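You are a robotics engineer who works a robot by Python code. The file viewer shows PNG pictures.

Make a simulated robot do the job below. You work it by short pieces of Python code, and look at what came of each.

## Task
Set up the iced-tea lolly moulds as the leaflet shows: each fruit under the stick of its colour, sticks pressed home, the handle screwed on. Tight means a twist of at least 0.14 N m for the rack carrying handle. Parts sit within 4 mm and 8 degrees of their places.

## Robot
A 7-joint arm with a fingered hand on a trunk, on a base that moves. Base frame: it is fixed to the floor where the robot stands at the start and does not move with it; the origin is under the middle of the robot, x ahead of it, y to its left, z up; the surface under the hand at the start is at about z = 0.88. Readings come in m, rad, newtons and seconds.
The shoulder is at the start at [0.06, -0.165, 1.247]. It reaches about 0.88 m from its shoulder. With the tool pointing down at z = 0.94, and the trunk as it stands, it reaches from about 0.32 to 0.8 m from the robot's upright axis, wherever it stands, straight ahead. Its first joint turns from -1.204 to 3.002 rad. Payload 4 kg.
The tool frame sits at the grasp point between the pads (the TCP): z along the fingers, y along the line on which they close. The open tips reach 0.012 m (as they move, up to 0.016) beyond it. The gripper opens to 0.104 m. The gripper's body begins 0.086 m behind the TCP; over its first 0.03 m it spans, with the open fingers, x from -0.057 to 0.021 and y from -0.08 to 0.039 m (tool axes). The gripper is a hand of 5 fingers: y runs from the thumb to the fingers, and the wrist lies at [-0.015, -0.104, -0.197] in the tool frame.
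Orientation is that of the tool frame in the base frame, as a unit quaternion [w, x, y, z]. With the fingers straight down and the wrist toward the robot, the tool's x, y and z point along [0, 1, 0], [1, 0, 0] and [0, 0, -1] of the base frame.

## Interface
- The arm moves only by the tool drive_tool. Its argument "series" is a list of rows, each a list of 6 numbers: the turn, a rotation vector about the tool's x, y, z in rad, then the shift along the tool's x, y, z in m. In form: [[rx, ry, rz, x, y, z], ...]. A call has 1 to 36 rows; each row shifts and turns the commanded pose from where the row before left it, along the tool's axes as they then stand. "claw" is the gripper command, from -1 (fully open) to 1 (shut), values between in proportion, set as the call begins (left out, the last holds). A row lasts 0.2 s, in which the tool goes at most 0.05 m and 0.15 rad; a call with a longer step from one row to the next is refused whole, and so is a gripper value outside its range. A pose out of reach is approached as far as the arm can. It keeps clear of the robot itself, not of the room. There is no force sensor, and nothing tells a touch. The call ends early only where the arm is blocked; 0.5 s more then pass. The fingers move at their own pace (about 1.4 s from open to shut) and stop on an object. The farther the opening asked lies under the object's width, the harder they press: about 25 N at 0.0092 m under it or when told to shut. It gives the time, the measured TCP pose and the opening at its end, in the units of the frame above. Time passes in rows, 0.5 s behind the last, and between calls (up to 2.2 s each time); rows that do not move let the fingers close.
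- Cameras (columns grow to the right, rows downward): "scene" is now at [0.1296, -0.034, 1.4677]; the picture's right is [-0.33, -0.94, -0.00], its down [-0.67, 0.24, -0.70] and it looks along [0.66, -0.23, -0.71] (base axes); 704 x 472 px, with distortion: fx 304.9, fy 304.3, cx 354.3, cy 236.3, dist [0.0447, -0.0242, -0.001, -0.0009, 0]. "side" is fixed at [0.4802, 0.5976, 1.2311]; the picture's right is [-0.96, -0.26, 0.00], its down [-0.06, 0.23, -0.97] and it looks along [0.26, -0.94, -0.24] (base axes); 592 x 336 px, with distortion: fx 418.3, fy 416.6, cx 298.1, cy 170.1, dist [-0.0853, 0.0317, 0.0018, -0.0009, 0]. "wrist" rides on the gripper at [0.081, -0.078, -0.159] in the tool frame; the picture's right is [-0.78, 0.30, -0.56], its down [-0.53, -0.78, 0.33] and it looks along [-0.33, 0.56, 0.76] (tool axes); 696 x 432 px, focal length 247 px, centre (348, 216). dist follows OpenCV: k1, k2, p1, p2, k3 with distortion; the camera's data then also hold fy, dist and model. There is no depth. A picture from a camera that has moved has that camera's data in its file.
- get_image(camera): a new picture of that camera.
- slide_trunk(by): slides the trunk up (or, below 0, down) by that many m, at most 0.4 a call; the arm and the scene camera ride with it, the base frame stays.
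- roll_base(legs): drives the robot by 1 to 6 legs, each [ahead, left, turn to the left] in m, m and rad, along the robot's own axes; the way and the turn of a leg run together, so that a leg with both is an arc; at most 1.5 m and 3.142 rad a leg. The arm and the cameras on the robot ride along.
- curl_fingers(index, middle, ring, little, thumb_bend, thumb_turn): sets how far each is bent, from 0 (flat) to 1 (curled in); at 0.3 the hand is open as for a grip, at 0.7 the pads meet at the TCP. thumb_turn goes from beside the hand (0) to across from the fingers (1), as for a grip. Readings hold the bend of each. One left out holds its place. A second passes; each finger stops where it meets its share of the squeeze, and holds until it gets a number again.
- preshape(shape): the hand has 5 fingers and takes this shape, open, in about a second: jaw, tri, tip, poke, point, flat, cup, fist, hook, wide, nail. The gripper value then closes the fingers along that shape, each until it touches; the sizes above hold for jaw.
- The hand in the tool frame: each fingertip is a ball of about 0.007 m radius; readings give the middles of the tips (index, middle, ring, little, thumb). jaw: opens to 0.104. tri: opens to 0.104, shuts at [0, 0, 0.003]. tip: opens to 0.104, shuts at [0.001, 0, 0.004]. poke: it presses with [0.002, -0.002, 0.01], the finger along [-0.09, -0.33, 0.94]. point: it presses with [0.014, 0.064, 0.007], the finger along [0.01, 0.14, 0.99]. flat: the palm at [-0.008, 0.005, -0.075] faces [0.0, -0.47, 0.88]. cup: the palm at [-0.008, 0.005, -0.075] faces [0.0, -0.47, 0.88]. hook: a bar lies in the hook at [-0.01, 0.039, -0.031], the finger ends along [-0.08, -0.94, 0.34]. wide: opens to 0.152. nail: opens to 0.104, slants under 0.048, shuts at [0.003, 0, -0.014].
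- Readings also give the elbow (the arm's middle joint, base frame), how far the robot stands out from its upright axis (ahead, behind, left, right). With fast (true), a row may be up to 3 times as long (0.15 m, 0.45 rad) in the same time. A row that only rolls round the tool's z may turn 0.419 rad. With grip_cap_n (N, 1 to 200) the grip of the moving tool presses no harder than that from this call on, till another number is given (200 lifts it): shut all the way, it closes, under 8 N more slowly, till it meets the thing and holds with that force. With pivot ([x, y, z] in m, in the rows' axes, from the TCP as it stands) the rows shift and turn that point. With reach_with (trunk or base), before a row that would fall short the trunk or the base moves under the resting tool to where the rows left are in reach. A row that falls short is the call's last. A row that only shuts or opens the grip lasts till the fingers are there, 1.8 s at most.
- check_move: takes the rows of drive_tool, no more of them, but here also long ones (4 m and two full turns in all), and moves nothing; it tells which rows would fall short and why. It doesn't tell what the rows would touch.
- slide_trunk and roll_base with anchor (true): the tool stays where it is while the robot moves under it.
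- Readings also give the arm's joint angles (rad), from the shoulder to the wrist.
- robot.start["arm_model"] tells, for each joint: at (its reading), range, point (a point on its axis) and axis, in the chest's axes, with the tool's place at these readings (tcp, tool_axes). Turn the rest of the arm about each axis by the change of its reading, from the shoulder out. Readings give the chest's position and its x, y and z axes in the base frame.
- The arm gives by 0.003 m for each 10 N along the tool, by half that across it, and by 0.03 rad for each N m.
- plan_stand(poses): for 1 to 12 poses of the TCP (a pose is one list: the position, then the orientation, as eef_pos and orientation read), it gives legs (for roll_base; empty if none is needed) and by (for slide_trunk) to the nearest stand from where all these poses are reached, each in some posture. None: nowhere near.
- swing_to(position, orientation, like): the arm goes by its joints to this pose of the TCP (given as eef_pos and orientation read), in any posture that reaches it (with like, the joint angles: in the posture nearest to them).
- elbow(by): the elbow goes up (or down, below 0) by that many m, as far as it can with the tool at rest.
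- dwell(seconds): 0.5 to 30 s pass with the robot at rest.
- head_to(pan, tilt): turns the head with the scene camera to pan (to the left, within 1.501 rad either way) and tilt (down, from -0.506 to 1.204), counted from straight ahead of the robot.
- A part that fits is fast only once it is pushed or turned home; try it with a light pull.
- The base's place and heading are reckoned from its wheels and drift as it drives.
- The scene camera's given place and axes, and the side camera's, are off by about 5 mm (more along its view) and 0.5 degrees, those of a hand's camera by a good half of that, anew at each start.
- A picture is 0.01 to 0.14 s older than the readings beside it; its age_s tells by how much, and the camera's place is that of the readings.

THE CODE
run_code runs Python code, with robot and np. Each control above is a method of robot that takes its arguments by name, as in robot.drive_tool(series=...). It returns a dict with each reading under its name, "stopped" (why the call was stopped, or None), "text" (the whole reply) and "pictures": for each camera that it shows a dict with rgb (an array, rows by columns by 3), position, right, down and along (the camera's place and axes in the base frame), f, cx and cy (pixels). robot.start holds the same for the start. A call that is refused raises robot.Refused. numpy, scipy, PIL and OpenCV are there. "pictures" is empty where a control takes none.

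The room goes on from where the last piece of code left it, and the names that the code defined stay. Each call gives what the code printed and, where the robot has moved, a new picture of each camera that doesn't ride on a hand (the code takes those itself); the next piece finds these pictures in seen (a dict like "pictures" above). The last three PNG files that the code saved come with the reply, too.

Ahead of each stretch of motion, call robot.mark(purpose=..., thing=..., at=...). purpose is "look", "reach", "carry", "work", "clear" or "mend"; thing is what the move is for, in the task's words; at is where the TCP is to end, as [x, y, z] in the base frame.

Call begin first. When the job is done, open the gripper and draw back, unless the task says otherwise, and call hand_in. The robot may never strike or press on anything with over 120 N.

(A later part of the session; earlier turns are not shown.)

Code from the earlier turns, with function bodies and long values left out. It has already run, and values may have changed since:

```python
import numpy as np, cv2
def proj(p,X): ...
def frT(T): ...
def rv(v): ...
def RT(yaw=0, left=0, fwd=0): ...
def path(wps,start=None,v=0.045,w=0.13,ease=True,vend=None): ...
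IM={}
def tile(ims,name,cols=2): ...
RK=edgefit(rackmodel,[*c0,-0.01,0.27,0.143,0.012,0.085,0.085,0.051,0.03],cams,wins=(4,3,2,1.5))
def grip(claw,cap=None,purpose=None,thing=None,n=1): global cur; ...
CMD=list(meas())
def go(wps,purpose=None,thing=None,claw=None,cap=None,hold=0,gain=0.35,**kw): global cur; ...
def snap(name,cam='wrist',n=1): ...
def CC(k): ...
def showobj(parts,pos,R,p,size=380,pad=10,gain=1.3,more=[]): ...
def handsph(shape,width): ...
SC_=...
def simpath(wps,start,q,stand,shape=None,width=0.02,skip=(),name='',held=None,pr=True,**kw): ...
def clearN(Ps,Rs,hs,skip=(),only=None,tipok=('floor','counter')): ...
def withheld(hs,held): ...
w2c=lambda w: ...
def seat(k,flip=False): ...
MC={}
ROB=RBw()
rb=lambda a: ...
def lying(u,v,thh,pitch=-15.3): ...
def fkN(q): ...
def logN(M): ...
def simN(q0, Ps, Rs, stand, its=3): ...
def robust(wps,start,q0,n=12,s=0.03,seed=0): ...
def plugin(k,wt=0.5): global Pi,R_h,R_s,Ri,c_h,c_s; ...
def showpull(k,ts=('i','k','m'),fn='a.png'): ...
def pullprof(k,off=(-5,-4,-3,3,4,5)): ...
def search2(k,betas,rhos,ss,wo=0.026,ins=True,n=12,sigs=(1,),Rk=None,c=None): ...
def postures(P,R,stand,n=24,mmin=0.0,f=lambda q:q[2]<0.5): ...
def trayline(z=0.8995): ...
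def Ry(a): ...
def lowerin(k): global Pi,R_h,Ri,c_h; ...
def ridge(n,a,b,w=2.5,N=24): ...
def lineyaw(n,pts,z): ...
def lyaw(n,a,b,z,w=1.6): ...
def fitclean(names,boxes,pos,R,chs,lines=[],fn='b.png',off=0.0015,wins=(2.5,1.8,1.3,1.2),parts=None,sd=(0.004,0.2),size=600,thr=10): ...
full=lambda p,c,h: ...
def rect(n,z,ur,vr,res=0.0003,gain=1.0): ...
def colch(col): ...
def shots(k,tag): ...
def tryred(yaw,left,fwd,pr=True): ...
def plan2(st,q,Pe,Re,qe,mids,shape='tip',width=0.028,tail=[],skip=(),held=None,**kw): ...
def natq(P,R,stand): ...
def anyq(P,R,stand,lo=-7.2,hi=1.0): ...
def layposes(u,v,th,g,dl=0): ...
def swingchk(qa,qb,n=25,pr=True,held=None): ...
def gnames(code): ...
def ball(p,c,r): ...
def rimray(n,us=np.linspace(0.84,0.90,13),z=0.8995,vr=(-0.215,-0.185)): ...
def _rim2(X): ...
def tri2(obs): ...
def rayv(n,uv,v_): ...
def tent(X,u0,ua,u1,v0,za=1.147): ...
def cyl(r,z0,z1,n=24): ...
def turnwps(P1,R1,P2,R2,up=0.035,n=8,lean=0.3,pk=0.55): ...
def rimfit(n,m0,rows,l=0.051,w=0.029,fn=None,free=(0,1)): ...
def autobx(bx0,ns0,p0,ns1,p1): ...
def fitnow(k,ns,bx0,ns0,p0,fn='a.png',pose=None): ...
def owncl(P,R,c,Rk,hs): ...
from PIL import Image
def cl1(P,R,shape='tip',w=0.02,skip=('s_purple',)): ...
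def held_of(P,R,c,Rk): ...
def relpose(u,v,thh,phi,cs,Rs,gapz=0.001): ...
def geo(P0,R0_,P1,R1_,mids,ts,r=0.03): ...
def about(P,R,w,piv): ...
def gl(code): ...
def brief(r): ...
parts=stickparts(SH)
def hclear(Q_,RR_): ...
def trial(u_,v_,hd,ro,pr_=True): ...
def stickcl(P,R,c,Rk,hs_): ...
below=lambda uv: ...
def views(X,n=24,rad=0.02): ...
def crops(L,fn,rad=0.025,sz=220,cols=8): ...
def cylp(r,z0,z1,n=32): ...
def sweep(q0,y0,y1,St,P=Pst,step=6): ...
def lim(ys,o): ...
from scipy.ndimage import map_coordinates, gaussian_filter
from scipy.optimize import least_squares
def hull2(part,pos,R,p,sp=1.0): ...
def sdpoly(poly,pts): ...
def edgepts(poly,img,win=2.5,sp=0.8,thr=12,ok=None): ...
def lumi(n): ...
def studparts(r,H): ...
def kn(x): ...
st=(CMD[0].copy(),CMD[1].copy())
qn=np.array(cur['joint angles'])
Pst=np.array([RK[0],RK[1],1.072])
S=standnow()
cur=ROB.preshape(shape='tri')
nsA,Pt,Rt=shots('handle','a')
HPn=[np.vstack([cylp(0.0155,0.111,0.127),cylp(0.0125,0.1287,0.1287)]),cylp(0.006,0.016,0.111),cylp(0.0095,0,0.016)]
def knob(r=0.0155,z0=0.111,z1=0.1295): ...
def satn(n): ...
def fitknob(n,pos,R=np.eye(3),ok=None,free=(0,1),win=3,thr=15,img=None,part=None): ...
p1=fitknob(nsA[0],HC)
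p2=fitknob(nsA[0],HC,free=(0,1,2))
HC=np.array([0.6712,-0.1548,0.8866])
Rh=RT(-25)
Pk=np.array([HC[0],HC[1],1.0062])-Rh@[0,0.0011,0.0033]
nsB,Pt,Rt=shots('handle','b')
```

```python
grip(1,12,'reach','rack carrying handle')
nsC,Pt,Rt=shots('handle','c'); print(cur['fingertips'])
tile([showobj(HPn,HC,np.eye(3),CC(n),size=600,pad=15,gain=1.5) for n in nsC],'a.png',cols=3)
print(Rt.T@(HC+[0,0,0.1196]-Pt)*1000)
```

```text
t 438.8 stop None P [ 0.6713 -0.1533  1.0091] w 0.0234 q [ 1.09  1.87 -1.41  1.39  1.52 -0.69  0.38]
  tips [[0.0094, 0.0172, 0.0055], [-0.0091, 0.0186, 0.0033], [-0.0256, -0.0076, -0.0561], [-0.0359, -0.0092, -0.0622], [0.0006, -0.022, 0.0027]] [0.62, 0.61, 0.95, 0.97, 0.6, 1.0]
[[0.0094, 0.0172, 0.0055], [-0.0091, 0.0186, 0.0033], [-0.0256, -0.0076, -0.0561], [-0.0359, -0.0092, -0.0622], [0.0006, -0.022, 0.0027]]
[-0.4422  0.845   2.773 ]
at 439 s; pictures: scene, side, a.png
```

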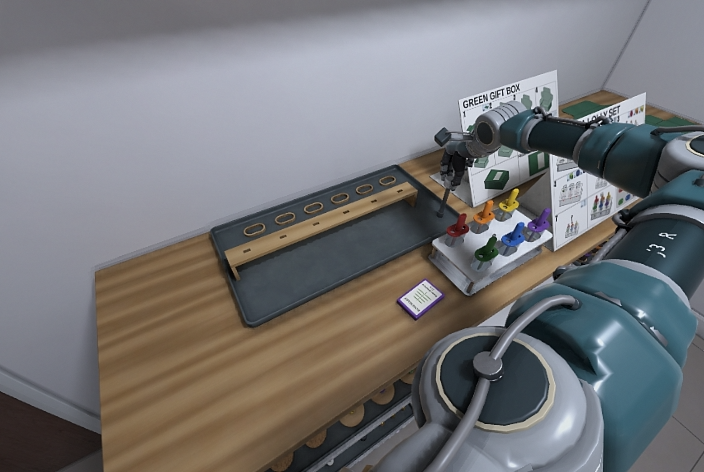

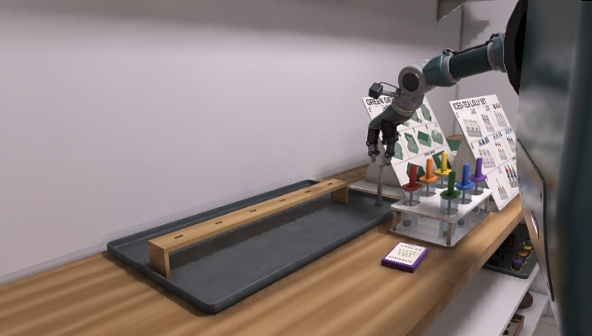

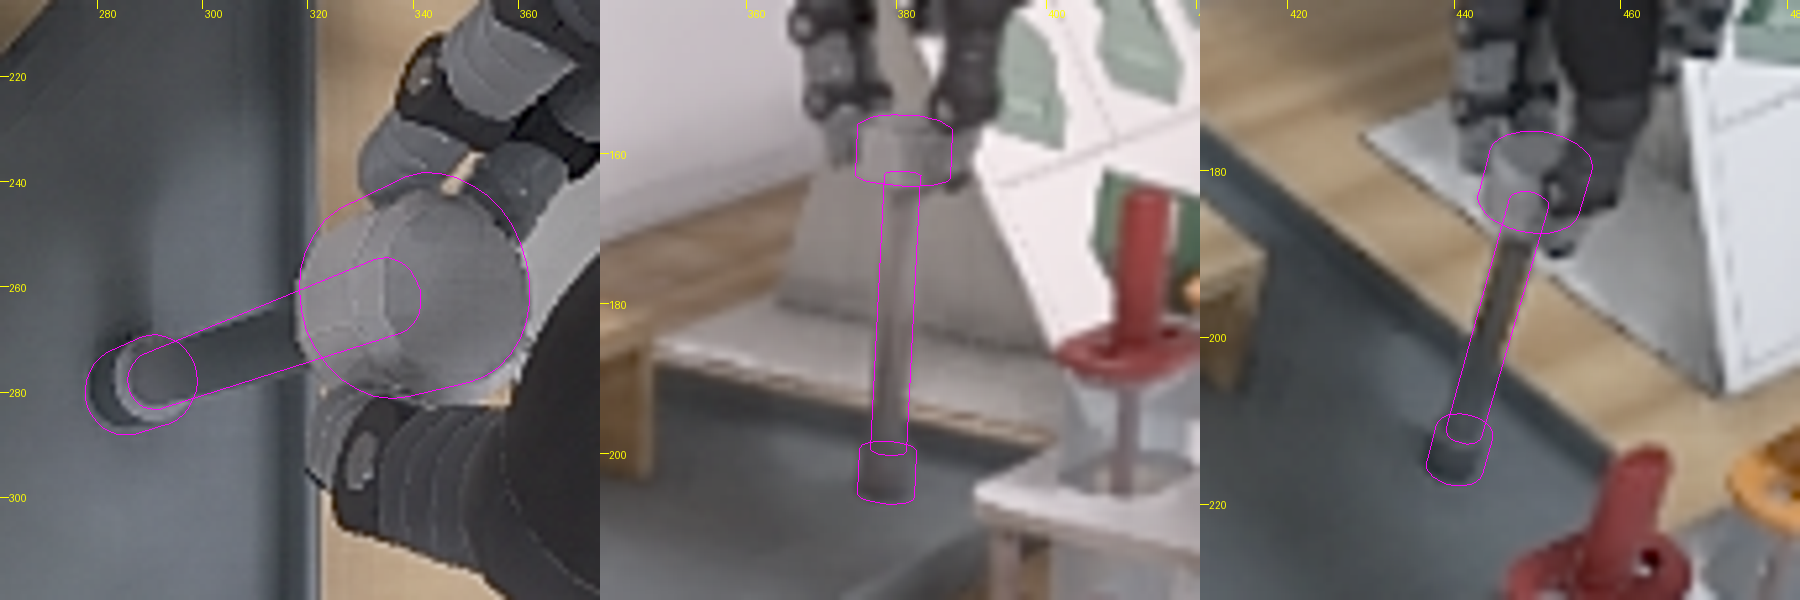

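```python
cH=Rt.T@(HC-Pt); print(cH)
hldH=np.array([[0,-0.001,z,0.0155] for z in (0.003,)]+[[0,0,z,0.0065] for z in np.arange(0.02,0.11,0.008)]+[[0,0,0.114,0.0115]])
P0,Ra=CMD[0].copy(),CMD[1].copy(); qn=np.array(cur['joint angles'])
Y0=62
Pup=np.array([RK[0],RK[1],0.9556+0.016+cH[2]])
Wc=[(P0+[0,0,0.025],Ra,0.01),(np.array([0.655,RK[1],1.13]),RT(-22),0.04),(np.array([0.59,RK[1],1.170]),RT(-3),0.02),(np.array([RK[0],RK[1],1.170]),RT(32),0.012),(Pup,RT(Y0))]
o3=simpath(Wc,(P0,Ra),qn,S,shape='tri',width=0.026,skip=('handle',),name='carry',held=hldH)
_,Q_,RR_=path(Wc); Q_=np.array(Q_); RR_=np.array(RR_); hsH=withheld(handsph('tri',0.026),hldH)
print({kk:round(1000*float(clearN(Q_,RR_,hsH,only=[kk]).min())) for kk in SC_ if kk not in('floor','counter','wall','rings','legs','rim2','packet','handle')})
print(Q_.round(3).tolist()); print((1000*clearN(Q_,RR_,hsH,only=['s_orange','s_blue'])).round())
ys,oo=sweep(o3[1],Y0,-190,S,P=Pst,step=4); print('   ',lim(ys,oo),'min|q6|',np.abs(oo[:,5]).min().round(2))
```

```text
[-0.0004  0.0009  0.1224]
carry      rows 21 ikerr 0.0mm jm 0.26 arm 0.151 body 0.158 dq 0.15 q [ 1.53  1.95 -1.42  1.    2.18 -1.75 -1.64] E [ 0.23 -0.04  1.26] {'s_orange': 13.9, 's_blue': 14.5, 'cups': 16.1}
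{'rim': 17, 'bench': 70, 'rack': 24, 'cups': 16, 'leaflet': 109, 'gleaf': 80, 'shelf': 145, 's_yellow': 56, 's_red': 57, 's_orange': 14, 's_green': 56, 's_purple': 58, 's_blue': 15}
[[0.67, -0.154, 1.01], [0.67, -0.154, 1.019], [0.67, -0.154, 1.034], [0.667, -0.154, 1.07], [0.659, -0.154, 1.117], [0.649, -0.154, 1.139], [0.632, -0.154, 1.154], [0.613, -0.154, 1.164], [0.595, -0.154, 1.17], [0.58, -0.154, 1.17], [0.564, -0.154, 1.17], [0.548, -0.154, 1.17], [0.533, -0.154, 1.17], [0.52, -0.154, 1.17], [0.51, -0.154, 1.17], [0.505, -0.154, 1.17], [0.505, -0.154, 1.168], [0.505, -0.154, 1.154], [0.505, -0.154, 1.133], [0.505, -0.154, 1.107], [0.505, -0.154, 1.094]]
[80. 82. 86. 94. 87. 85. 70. 54. 41. 30. 21. 19. 20. 26. 32. 36. 35. 28. 25. 17. 14.]
    (-158, array([ 0.56,  1.91, -0.92,  1.37,  1.58, -1.87,  2.57])) min|q6| 0.6
at 439 s; pictures: none, as the robot has not moved
```

```python
go(Wc,'carry','rack carrying handle',v=0.04)
nsD,Pt,Rt=shots('handle','d'); print(cur['fingertips'])
Rhd=Rt@np.diag([1,-1,-1]); ch=Pt+Rt@cH
STUD=[studparts(0.004,0.012)]; cst=np.array([RK[0],RK[1],0.9436])
def showH(n,c,R,size=600,pad=15,gain=1.3,foot=False):
    return showobj(HPn[2:] if foot else HPn,c,R,CC(n),size=size,pad=pad,gain=gain,more=[(STUD,cst,np.eye(3))])
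try:
    tile([showH(n,ch,Rhd) for n in nsD],'a.png',cols=3)
except Exception as e:
    print(e); tile([showobj(HPn,ch,Rhd,CC(n),size=600,pad=15,gain=1.3) for n in nsD],'a.png',cols=3)
Image.fromarray(IM[nsD[0]]['rgb']).resize((1392,864),Image.LANCZOS).save('b.png')
```

```text
t 443.4 stop None P [ 0.5051 -0.1542  1.0954] w 0.0228 q [ 1.53  1.97 -1.4   1.03  2.16 -1.76 -1.61]
  err mm [-0.1 -1.2  0.7] deg [ 0.22 -0.03  0.09] rows 21  eef-cam [0.8 1.8 1.5]
[[0.0099, 0.016, 0.004], [-0.0101, 0.0179, 0.0043], [-0.0253, -0.004, -0.0663], [-0.0373, -0.0048, -0.0717], [-0.0004, -0.0213, 0.0037]]
setting an array element with a sequence. The requested array has an inhomogeneous shape after 1 dimensions. The detected shape was (3,) + inhomogeneous part.
at 443 s; pictures: scene, side, a.png, b.png
```

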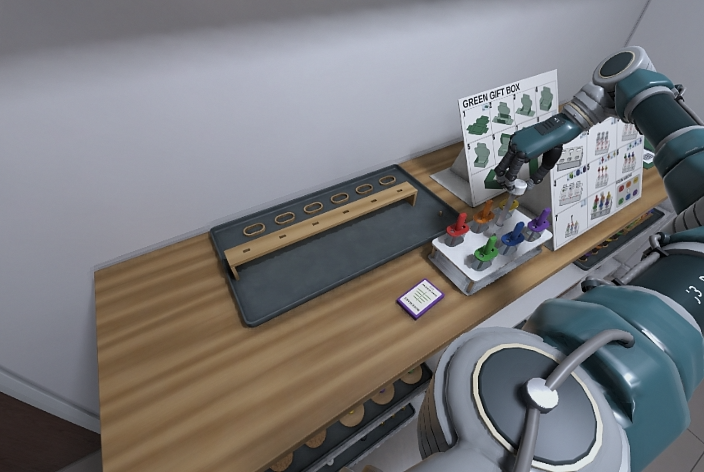

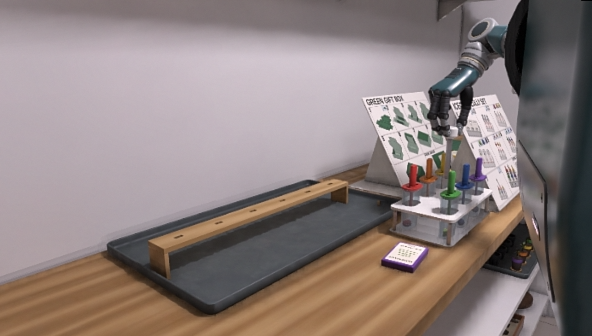

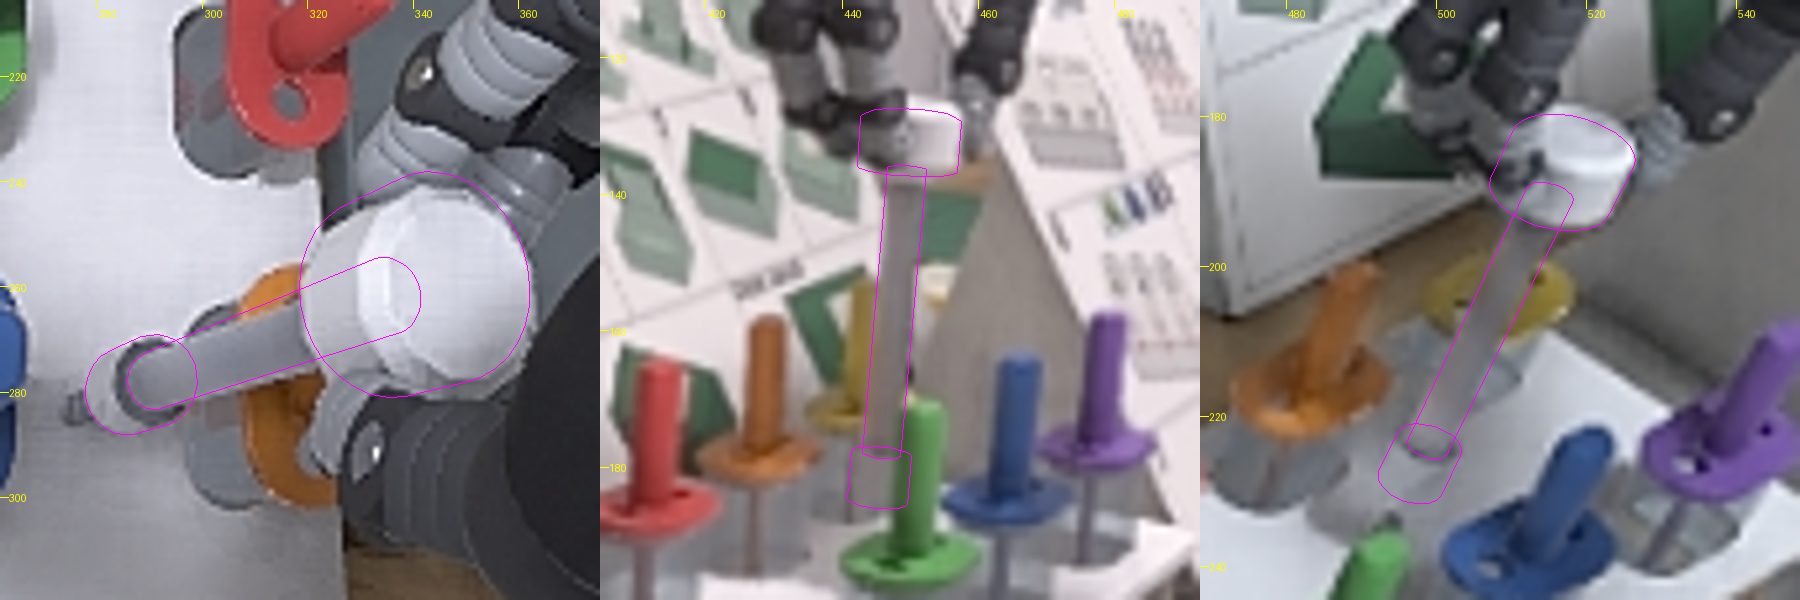

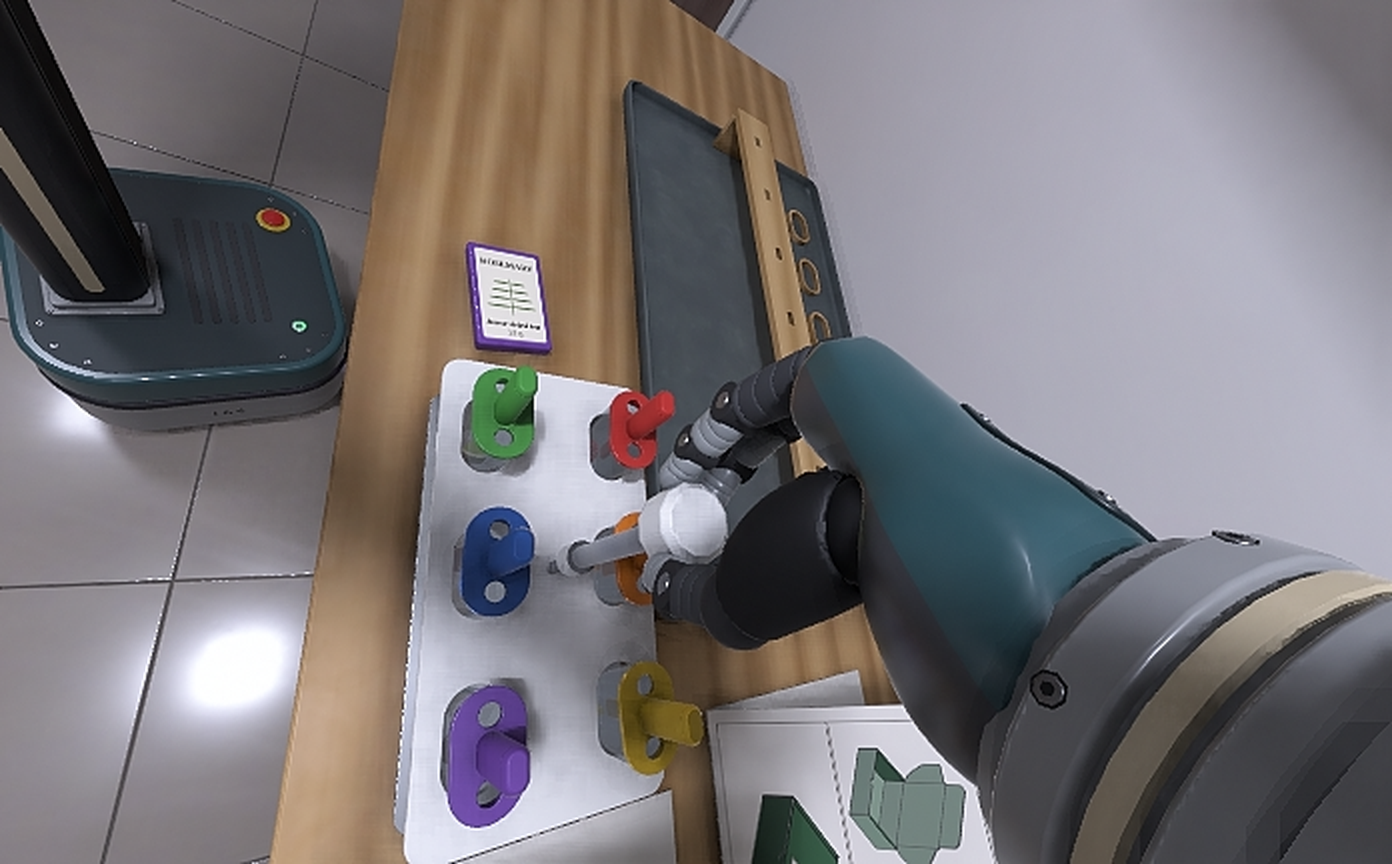

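```python
snap('Wdhandle','wrist',6); snap('Ddhandle','side',6); snap('Sdhandle','scene',6)
Pt,Rt=IM['Wdhandle']['pose']
from PIL import ImageDraw
def ring(c,R,r,z,n=48):
    a=np.linspace(0,2*np.pi,n+1); return c+np.c_[r*np.cos(a),r*np.sin(a),np.full(n+1,z)]@R.T
def over(n,box,sc,curves,gain=1.0,lo=0):
    p=CC(n); x0,y0,x1,y1=box
    a=np.clip((p['rgb'].astype(float)-lo)*gain,0,255).astype(np.uint8)
    im=Image.fromarray(a).crop(box).resize(((x1-x0)*sc,(y1-y0)*sc),Image.BICUBIC); d=ImageDraw.Draw(im)
    for C,col in curves:
        uv=proj(p,frT(C)) if C.shape[1]==3 else C
        d.line([((u-x0+.5)*sc,(v-y0+.5)*sc) for u,v in uv],fill=col,width=1)
    for x in range(-(-x0//10)*10,x1,10): d.text(((x-x0+.5)*sc,2),str(x),fill=(255,255,0))
    for y in range(-(-y0//10)*10,y1,10): d.text((2,(y-y0+.5)*sc),str(y),fill=(255,255,0))
    return im
def hcurves(c,R,cst):
    M=(255,0,255); Gc=(0,255,0)
    return [(ring(c,R,0.0095,0),M),(ring(c,R,0.0095,0.016),M),(ring(c,R,0.006,0.016),M),(ring(c,R,0.0155,0.111),M),(ring(c,R,0.0155,0.1275),M),(ring(c,R,0.0125,0.1295),M),(ring(cst,np.eye(3),0.004,0),Gc),(ring(cst,np.eye(3),0.004,0.011),Gc)]
ch=Pt+Rt@cH; Rhd=Rt@np.diag([1,-1,-1])
tile([over('Wdhandle',(266,258,310,302),20,[],gain=1.5,lo=60),over('Wdhandle',(266,258,310,302),20,hcurves(ch,Rhd,cst),gain=1.5,lo=60)],'a.png')
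tile([over('Wdhandle',(312,232,372,292),14,[],gain=1.3,lo=50),over('Wdhandle',(312,232,372,292),14,hcurves(ch,Rhd,cst),gain=1.3,lo=50)],'b.png')
tile([over('Ddhandle',(430,165,462,210),18,hcurves(ch,Rhd,cst),gain=1.5,lo=40),over('Sdhandle',(478,210,518,255),18,hcurves(ch,Rhd,cst),gain=1.5,lo=40)],'c.png')
```

```text
at 443 s; pictures: a.png, b.png, c.png
```

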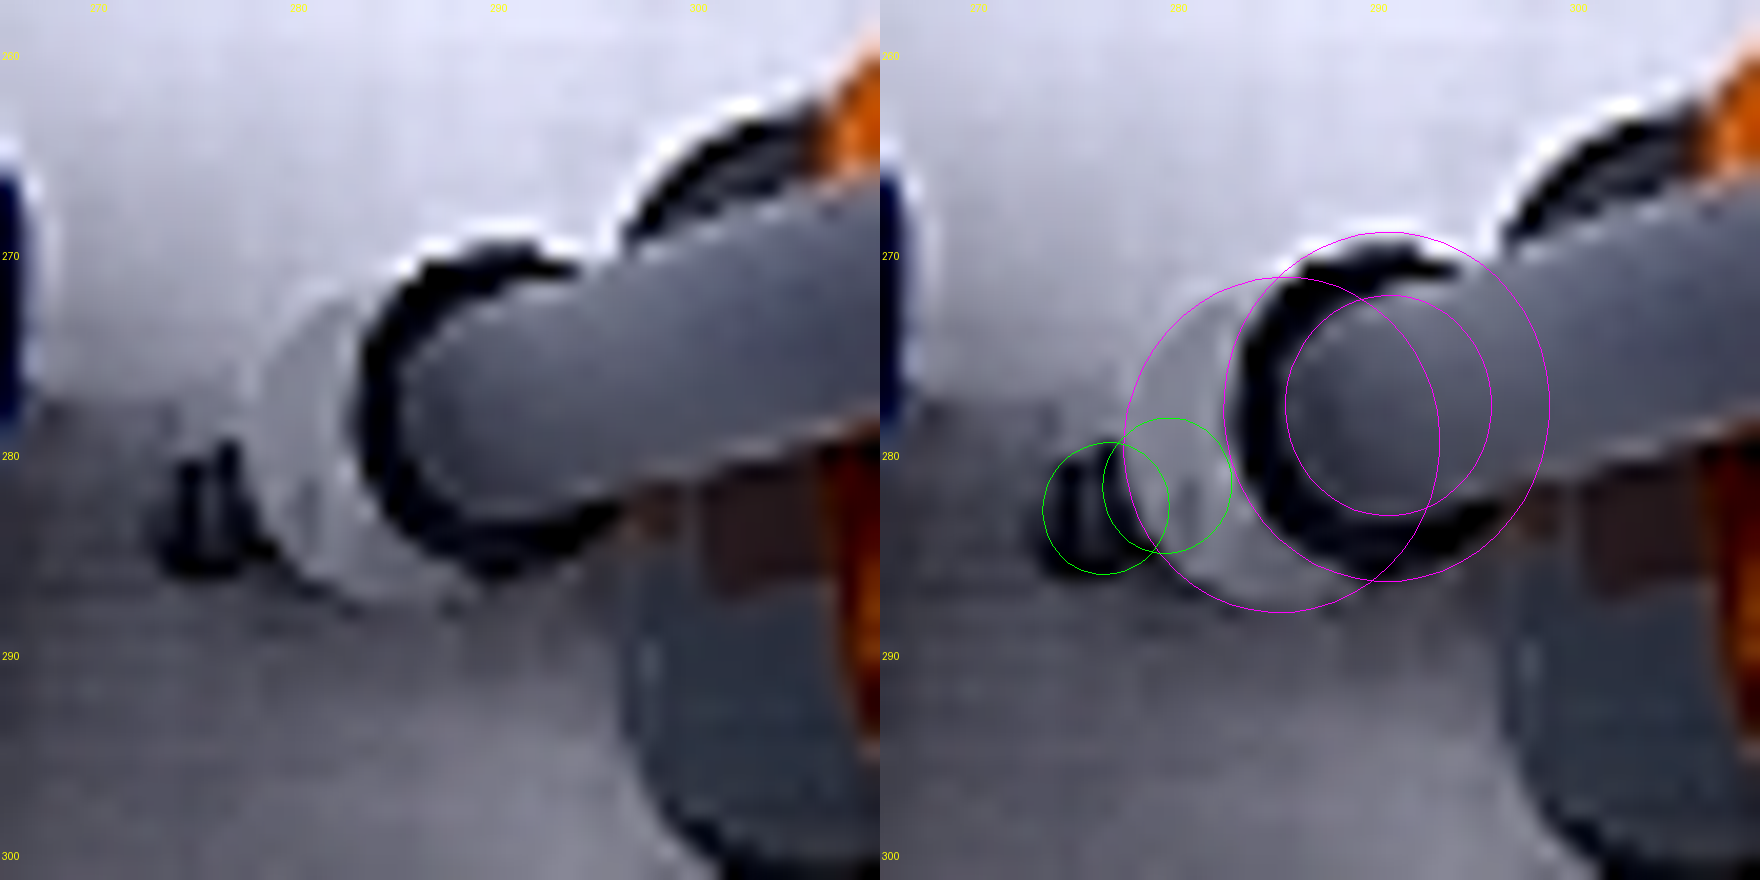

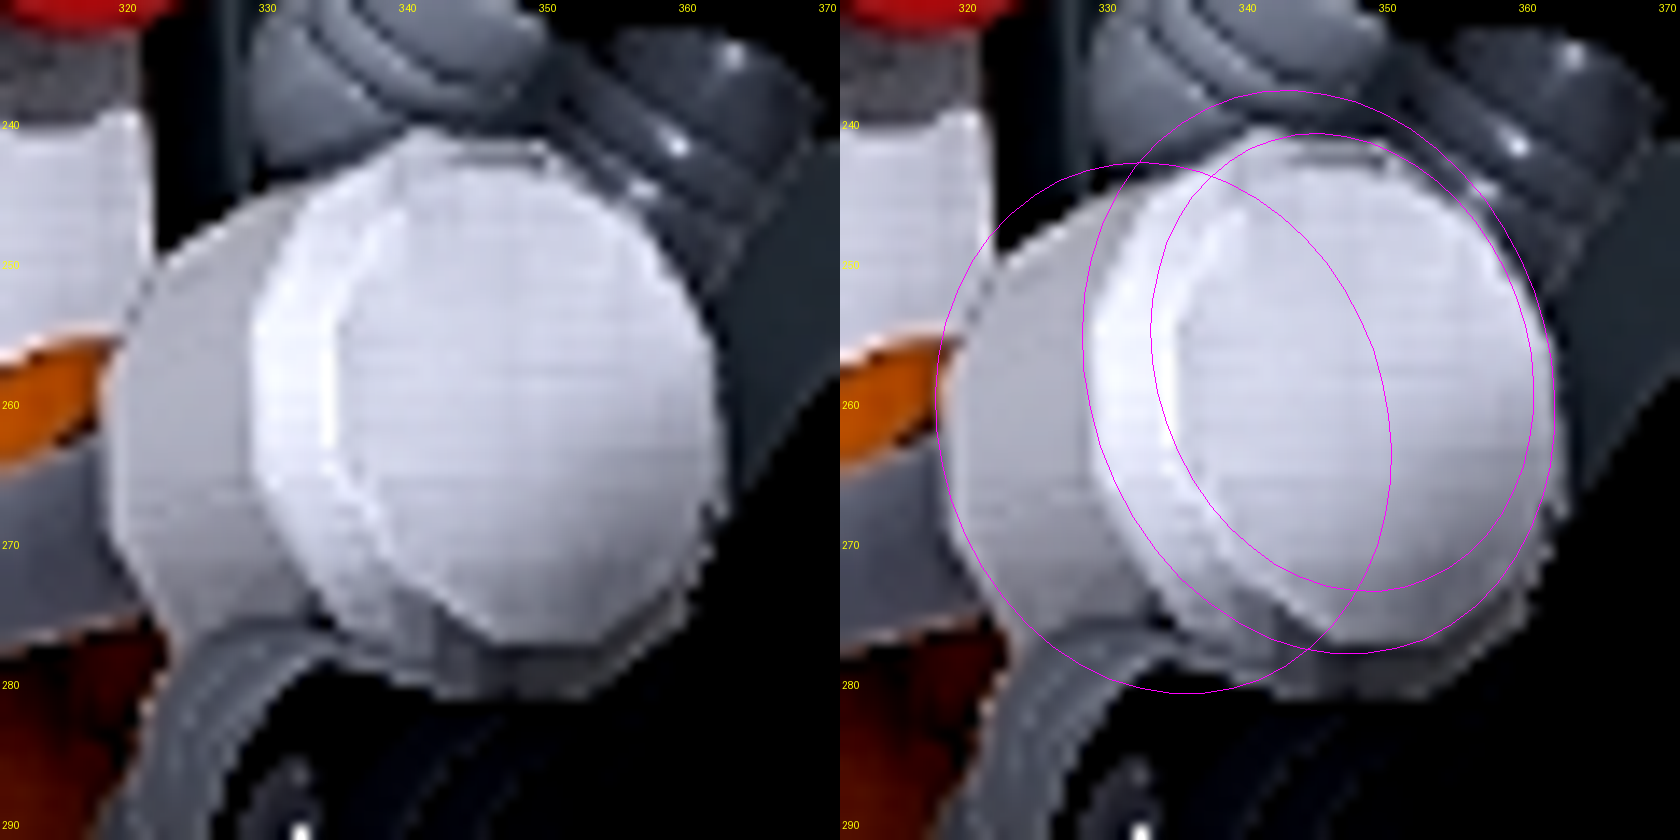

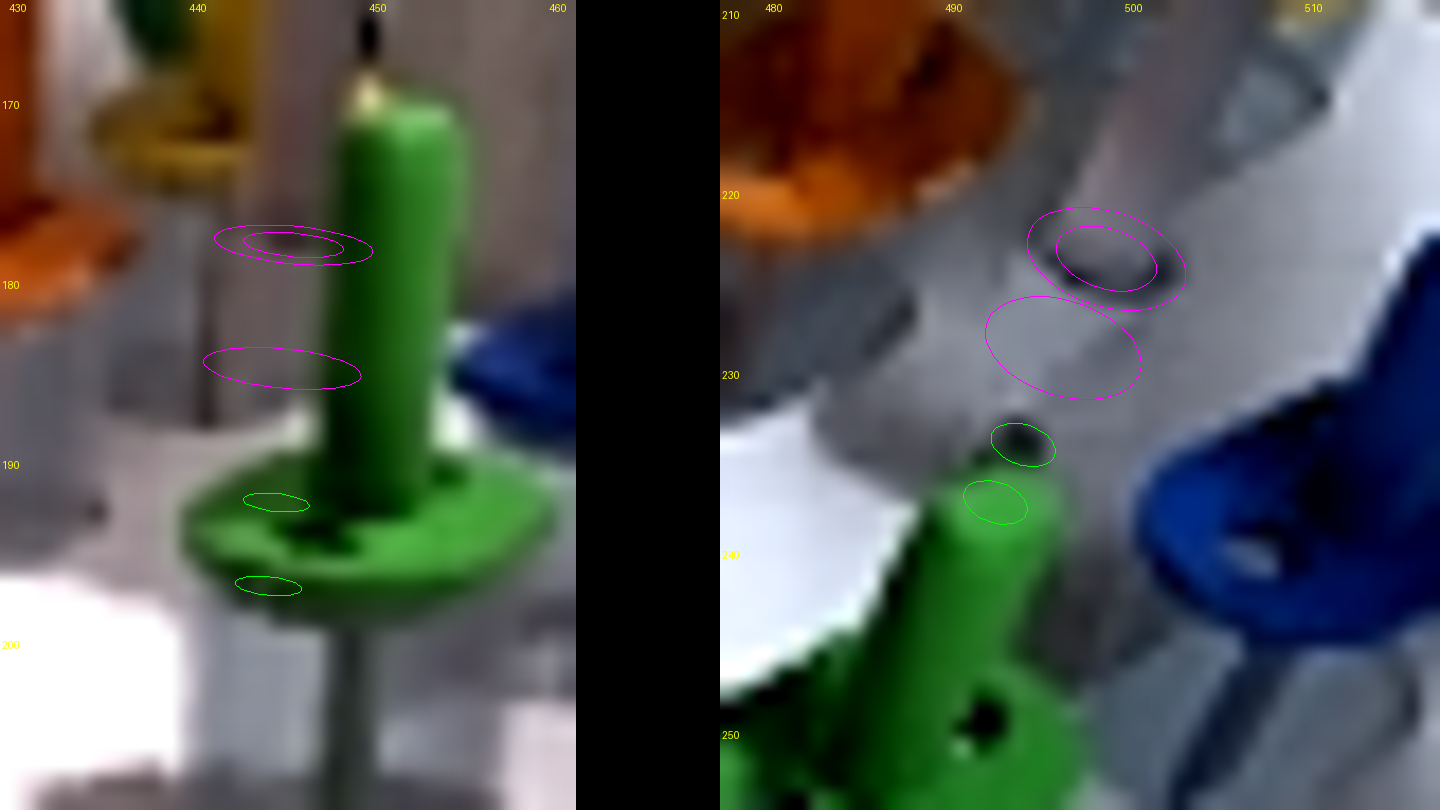

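```python
def poly12(r,z0,z1,ph=0,n=12):
    a=ph+np.linspace(0,2*np.pi,n,endpoint=False); c=np.c_[r*np.cos(a),r*np.sin(a)]
    return np.vstack([np.c_[c,np.full(n,z0)],np.c_[c,np.full(n,z1)]])
def fitring(n,c,r,z,ok,sign=-1,win=1.5,thr=12,fr=True):
    p=CC(n); img=sign*lumi(n); x=np.array([0,0,r])
    for w_ in (win,1.2,1.0):
        E=edgepts(hull2(cylp(x[2],z,z)[:32],c+[x[0],x[1],0],np.eye(3),p),img,win=w_,thr=thr,ok=ok,sp=0.5)
        o=least_squares(lambda x:np.r_[sdpoly(hull2(cylp(x[2],z,z)[:32],c+[x[0],x[1],0],np.eye(3),p),E),(x[2]-r)/(0.001 if fr else 0.00003)],x,x_scale=0.001,loss='soft_l1',f_scale=0.3); x=o.x
    print(n,'ring n',len(E),'med %.2f'%np.median(np.abs(o.fun)),(x*1000).round(2))
    return c+[x[0],x[1],0]
n0='Wdhandle'
cf=fitring(n0,ch,0.009,0.016,lambda q:q[0]<292.5)
cs2=fitring(n0,cst,0.004,0.0,lambda q:(q[0]<276.5))
okk=lambda q:(q[0]<328 and q[1]<272) or (q[0]>358 and q[1]>250) or (q[1]>276 and q[0]>338)
ck=fitknob(n0,ch+Rt@[0,-0.002,0],ok=okk,img=lumi(n0),thr=12,part=knob(0.0153,0.111,0.1295))
print('foot',cf,'stud',cs2,'knob',ck)
print('foot in tool',Rt.T@(cf+[0,0,0.016]-Pt)*1000,'knob in tool',Rt.T@(ck+[0,0,0.12]-Pt)*1000)
print(np.mean([cur['fingertips'][i] for i in (0,1)],0),cur['fingertips'][4])
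im=rect(n0,0.9811,(0.43,0.58),(-0.28,-0.03),res=0.0002)
print(type(im)); (im if hasattr(im,'save') else Image.fromarray(im)).save('a.png')
```

```text
Wdhandle ring n 58 med 0.11 [ 0.27 -0.26  9.24]
Wdhandle ring n 18 med 0.39 [-0.08 -0.74  4.1 ]
Wdhandle n 90 med 0.43 mean 0.28 [ 1.3 -1. ]
foot [ 0.5057 -0.154   0.9721] stud [ 0.5046 -0.1547  0.9436] knob [ 0.5058 -0.1565  0.9721]
foot in tool [ -0.6963   0.8616 106.3724] knob in tool [-1.8794 -1.0686  2.371 ]
[-0.0001  0.0169  0.0042] [-0.0004, -0.0213, 0.0037]
<class 'tuple'>
Traceback (most recent call last):
  File "code338", line 20, in <module>
    print(type(im)); (im if hasattr(im,'save') else Image.fromarray(im)).save('a.png')
                                                    ~~~~~~~~~~~~~~~^^^^
AttributeError: 'tuple' object has no attribute '__array_interface__'
at 443 s; pictures: none, as the robot has not moved
```

```python
im[0].save('b.png') if hasattr(im[0],'save') else Image.fromarray(im[0].astype(np.uint8)).save('b.png')
f_t=np.array([-0.0007,0.00086,0.1064]); k_t=np.array([-0.001,-0.001,0.0024])
def setaxis(f_t,k_t):
    global b_t,Rfix
    a=(f_t-k_t)/np.linalg.norm(f_t-k_t); b_t=f_t+0.016*a
    Rfix=rv(np.cross(a,[0,0,1.]))
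setaxis(f_t,k_t); print(b_t,Rfix@((f_t-k_t)/np.linalg.norm(f_t-k_t)))
SX=np.array([0.5046,-0.1545])
def hpose(yaw,zb):
    R=RT(yaw)@Rfix; return np.r_[SX,zb]-R@b_t,R
ZT=0.9556
go([hpose(Y0,ZT+0.003)],'carry','rack carrying handle',v=0.005,w=0.01)
nsE,Pt,Rt=shots('handle','e'); snap('Wehandle','wrist',5); Pt,Rt=IM['Wehandle']['pose']
ch=Pt+Rt@b_t; Rhd=Rt@Rfix.T@np.diag([1,-1,-1]); print(ch,Rhd[:,2],cur['fingertips'])
cst=np.r_[SX,0.9436]
cf=fitring('Wehandle',ch,0.0092,0.016,lambda q:q[0]<292.5); print(cf)
tile([over('Wehandle',(266,258,310,302),20,hcurves(ch,Rhd,cst),gain=1.5,lo=60),over('Sehandle',(476,212,520,256),20,hcurves(ch,Rhd,cst),gain=1.5,lo=40)],'a.png')
```

```text
[-0.0007  0.0011  0.1224] [0. 0. 1.]
t 444.6 stop None P [ 0.5053 -0.1528  1.0814] w 0.0222 q [ 1.54  1.98 -1.44  1.07  2.15 -1.72 -1.62]
  err mm [ 0.4 -0.1  0. ] deg [-0.19  0.04 -0.03] rows 4  eef-cam [1.3 0.8 0.8]
[ 0.5048 -0.1548  0.9586] [0.0004 0.0023 1.    ] [[0.0099, 0.016, 0.004], [-0.0101, 0.0179, 0.0043], [-0.0253, -0.004, -0.0663], [-0.0373, -0.0048, -0.0717], [-0.0004, -0.0213, 0.0037]]
Wehandle ring n 56 med 0.19 [ 0.39 -0.81  9.09]
[ 0.5052 -0.1556  0.9586]
at 445 s; pictures: scene, side, b.png, a.png
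```

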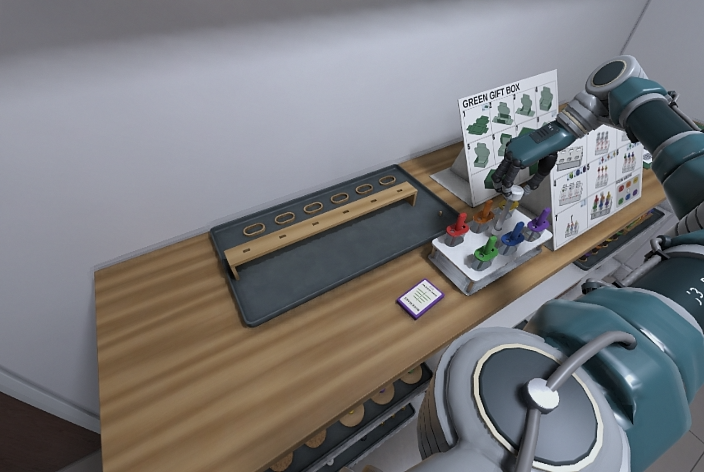

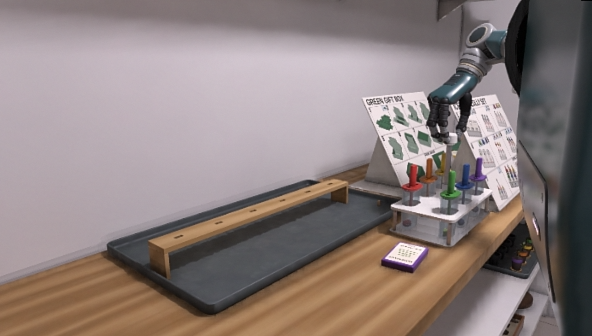

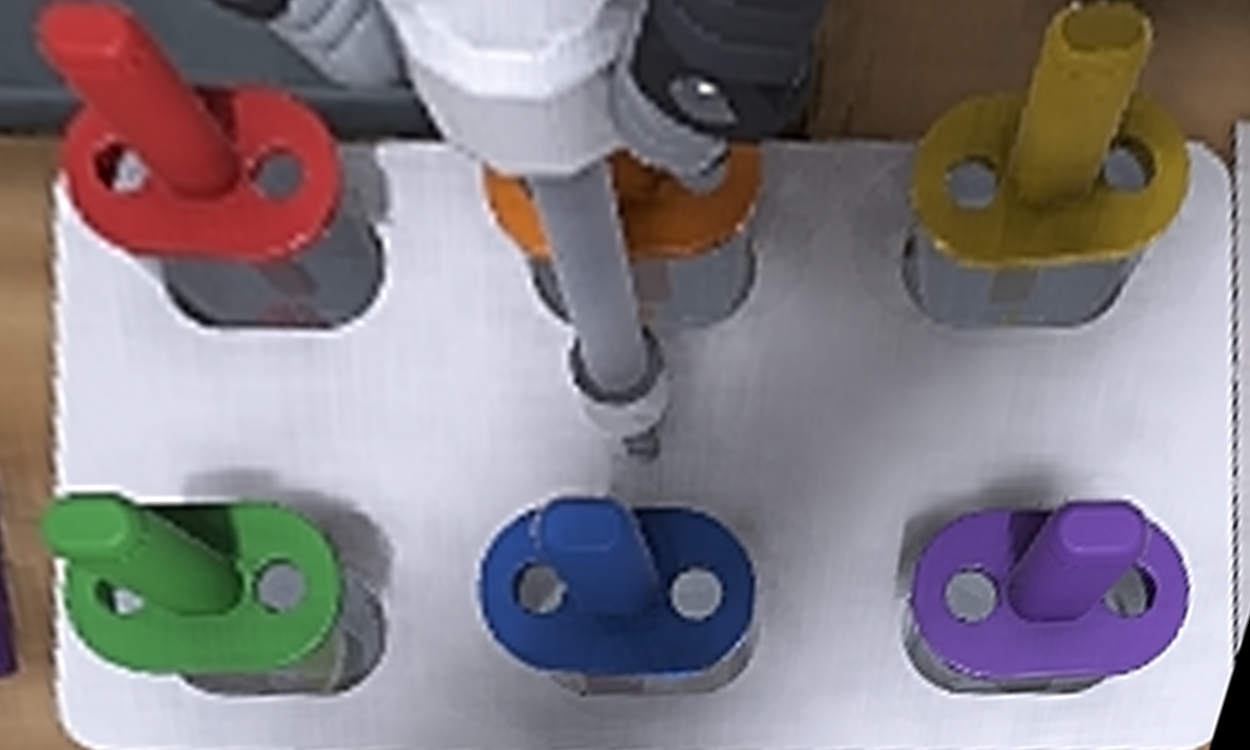

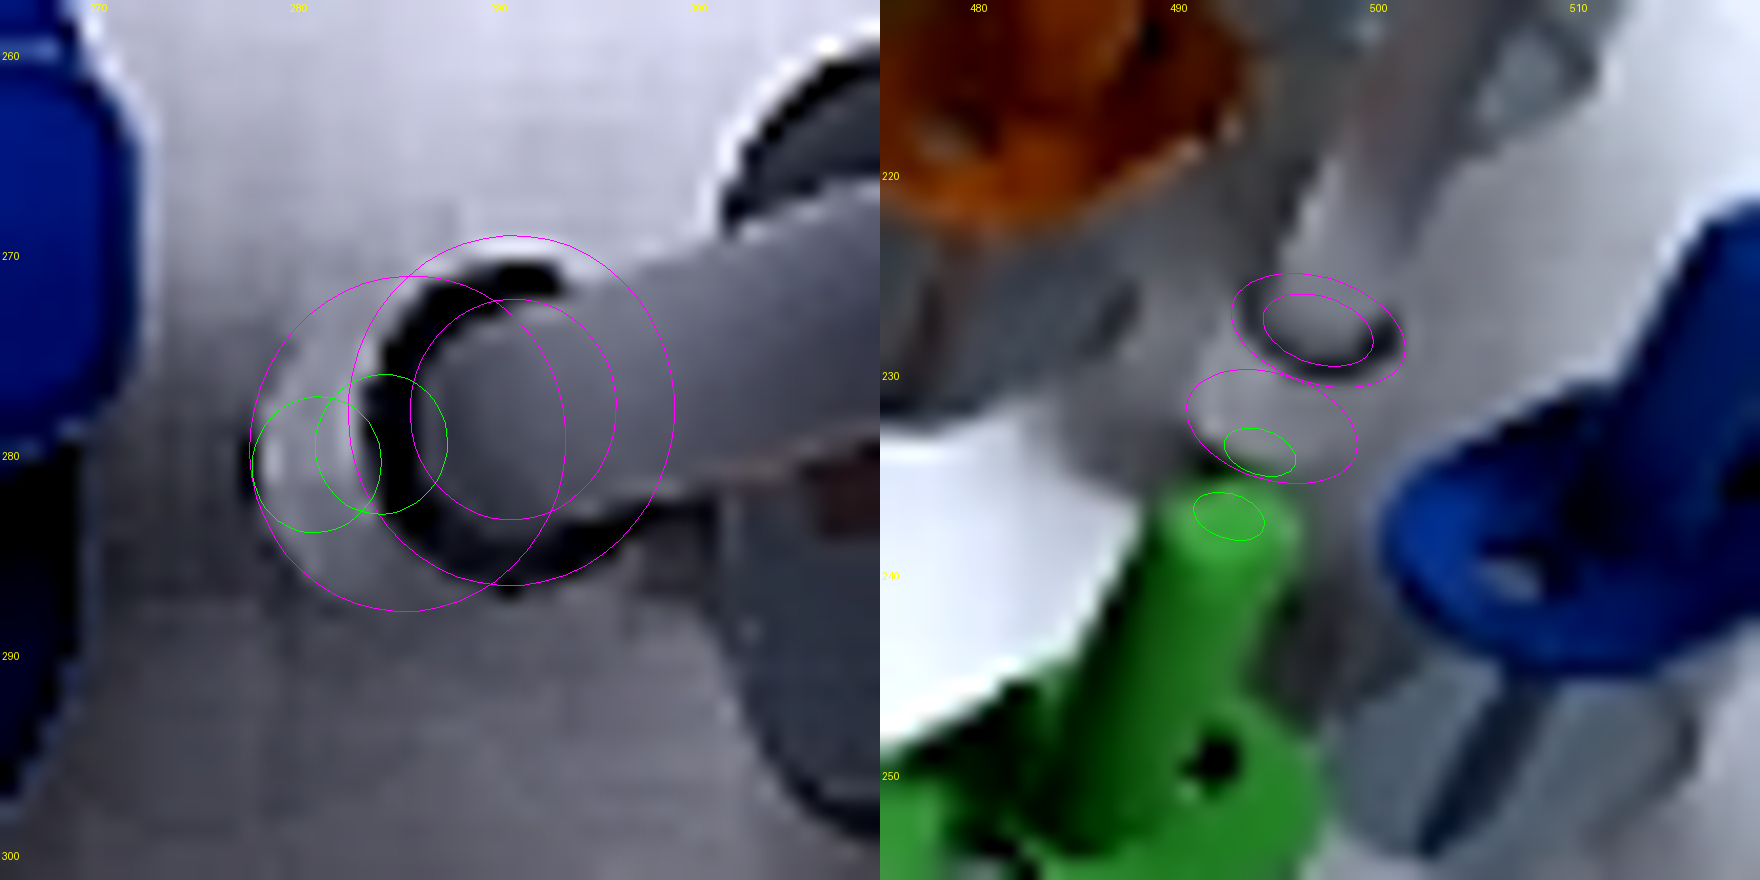

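```python
import cv2
def ortho_(n,z,ur,vr,res=0.00025):
    u=np.arange(ur[0],ur[1],res); v=np.arange(vr[0],vr[1],res); UU,VV=np.meshgrid(u,v,indexing='ij')
    uv=proj(CC(n),frT(np.c_[UU.ravel(),VV.ravel(),np.full(UU.size,z)]))
    a=CC(n)['rgb'].astype(np.float32)
    return np.stack([map_coordinates(a[...,i],[uv[:,1],uv[:,0]],order=1).reshape(UU.shape) for i in range(3)],-1),u,v
CH={'green':lambda a:a[...,1]-0.5*(a[...,0]+a[...,2]),'blue':lambda a:a[...,2]-a[...,0],'purple':lambda a:0.45*a[...,0]+0.55*a[...,2]-a[...,1],'red':lambda a:a[...,0]-a[...,1],'yellow':lambda a:0.5*(a[...,0]+a[...,1])-a[...,2],'orange':lambda a:a[...,0]-a[...,2]}
FL=parts[1]
def flangefit(n,kk,c0=None,yaw0=0,thr=10,show=False):
    p=CC(n); img=gaussian_filter(CH[kk](p['rgb'].astype(float)),0.4); c0=MC[kk] if c0 is None else c0; x=np.array([0,0,np.radians(yaw0)])
    Rs0=seat(kk)[1]
    def pose(x): return np.array([c0[0]+x[0],c0[1]+x[1],0.9762]),rv([0,0,x[2]])@Rs0
    for w_ in (3,2,1.5):
        c,R=pose(x); hp=hull2(parts[0],c,R,p)
        E=edgepts(hull2(FL,c,R,p),img,win=w_,thr=thr,ok=lambda q:sdpoly(hp,q[None])[0]>2.5)
        if len(E)<25: return None
        o=least_squares(lambda x:sdpoly(hull2(FL,*pose(x[:3]),p),E)-x[3],np.r_[x,0],x_scale=[0.001,0.001,0.02,0.5],loss='soft_l1',f_scale=0.3); x=o.x[:3]
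    c,R=pose(x); return c,np.degrees(x[2]),len(E),np.median(np.abs(o.fun))
for n in ('Wdhandle','Wehandle'):
    for kk in ('red','yellow','green','blue','purple'):
        r=flangefit(n,kk); print(n,kk,((r[0]-seat(kk)[0])*1000).round(1),np.round(r[1:],2))
```

```text
Wdhandle red [-0.6  0.1  0. ] [ -2.98 107.     0.17]
Wdhandle yellow [-1.4 -1.8  0. ] [  5.41 147.     0.19]
Wdhandle green [-0.4 -0.2  0. ] [  1.14 122.     0.17]
Wdhandle blue [-0.9  0.5  0. ] [ -1.65 157.     0.16]
Wdhandle purple [-1.1 -2.1  0. ] [  1.   182.     0.21]
Wehandle red [0.5 0.9 0. ] [ -3.65 110.     0.21]
Wehandle yellow [-1.1 -1.8  0. ] [  5.43 146.     0.22]
Wehandle green [0.4 0.9 0. ] [  1.69 126.     0.24]
Wehandle blue [-0.5  1.3  0. ] [ -1.9  161.     0.15]
Wehandle purple [-1.3 -1.5  0. ] [  0.54 186.     0.23]
at 445 s; pictures: none, as the robot has not moved
```

```python
P0,Ra=CMD[0].copy(),CMD[1].copy()
dd=np.array([-0.0003,0.0016,0])
go([(P0+dd+[0,0,-0.001],Ra,0.0005),(P0+dd+[0,0,-0.006],Ra)],'work','rack carrying handle',v=0.002,gain=0)
def look(tag,show=True):
    global Pt,Rt,ch,Rhd,cf,shift_
    n='W'+tag+'handle'; snap(n,'wrist',4); snap('S'+tag+'handle','scene',4); snap('D'+tag+'handle','side',4); Pt,Rt=IM[n]['pose']
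    ch=Pt+Rt@b_t; Rhd=Rt@Rfix.T@np.diag([1,-1,-1])
    print('model bottom',ch.round(4),'tips',np.array(cur['fingertips'])[[0,1,4]].round(4).tolist())
    cf=fitring(n,ch,0.0092,0.016,lambda q:q[0]<292.5)
    L=[]
    for kk in FD:
        r=flangefit(n,kk,FD[kk][0],FD[kk][1])
        if r is not None and r[2]>90 and r[3]<0.35: L.append(np.r_[r[0][:2]-FD[kk][0][:2],r[1]-FD[kk][1]]); print('  ',kk,(L[-1]*[1000,1000,1]).round(1),r[2])
    shift_=np.mean(L,0)[:2] if L else np.zeros(2)
    print('foot',cf.round(4),'foot-stud',((cf[:2]-SD-shift_)*1000).round(1))
    if show:
        cst=np.r_[SD+shift_,0.9436]
        tile([over(n,(266,258,310,302),14,hcurves(ch,Rhd,cst),gain=1.5,lo=60),over(n,(312,230,374,292),10,hcurves(ch,Rhd,cst),gain=1.2,lo=30),over('S'+tag+'handle',(476,212,520,256),14,hcurves(ch,Rhd,cst),gain=1.5,lo=40)],'a.png',cols=3)
FD={kk:flangefit('Wdhandle',kk)[:2] for kk in ('red','yellow','green','blue','purple')}; SD=np.array([0.5044,-0.1546])
look('f')
```

```text
t 446.5 stop None P [ 0.5023 -0.1525  1.0744] w 0.0223 q [ 1.54  1.99 -1.46  1.08  2.16 -1.7  -1.62]
  err mm [-1.4 -0.6 -0.3] deg [-0.15  0.13 -0.03] rows 8  eef-cam [-0.6 -0.7 -0.5]
model bottom [ 0.5036 -0.1535  0.9524] tips [[0.0099, 0.016, 0.004], [-0.0101, 0.0179, 0.0043], [-0.0004, -0.0213, 0.0037]]
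Wfhandle ring n 53 med 0.19 [ 0.82 -0.54  8.9 ]
   red [ 1.2  0.9 -0.7] 112
   yellow [-0.1  0.3  0.3] 153
   green [0.8 1.3 0. ] 128
   blue [ 0.3  1.1 -0.2] 164
   purple [-0.4  0.8 -0.3] 189
foot [ 0.5044 -0.1541  0.9524] foot-stud [-0.4 -0.4]
at 447 s; pictures: scene, side, a.png
```

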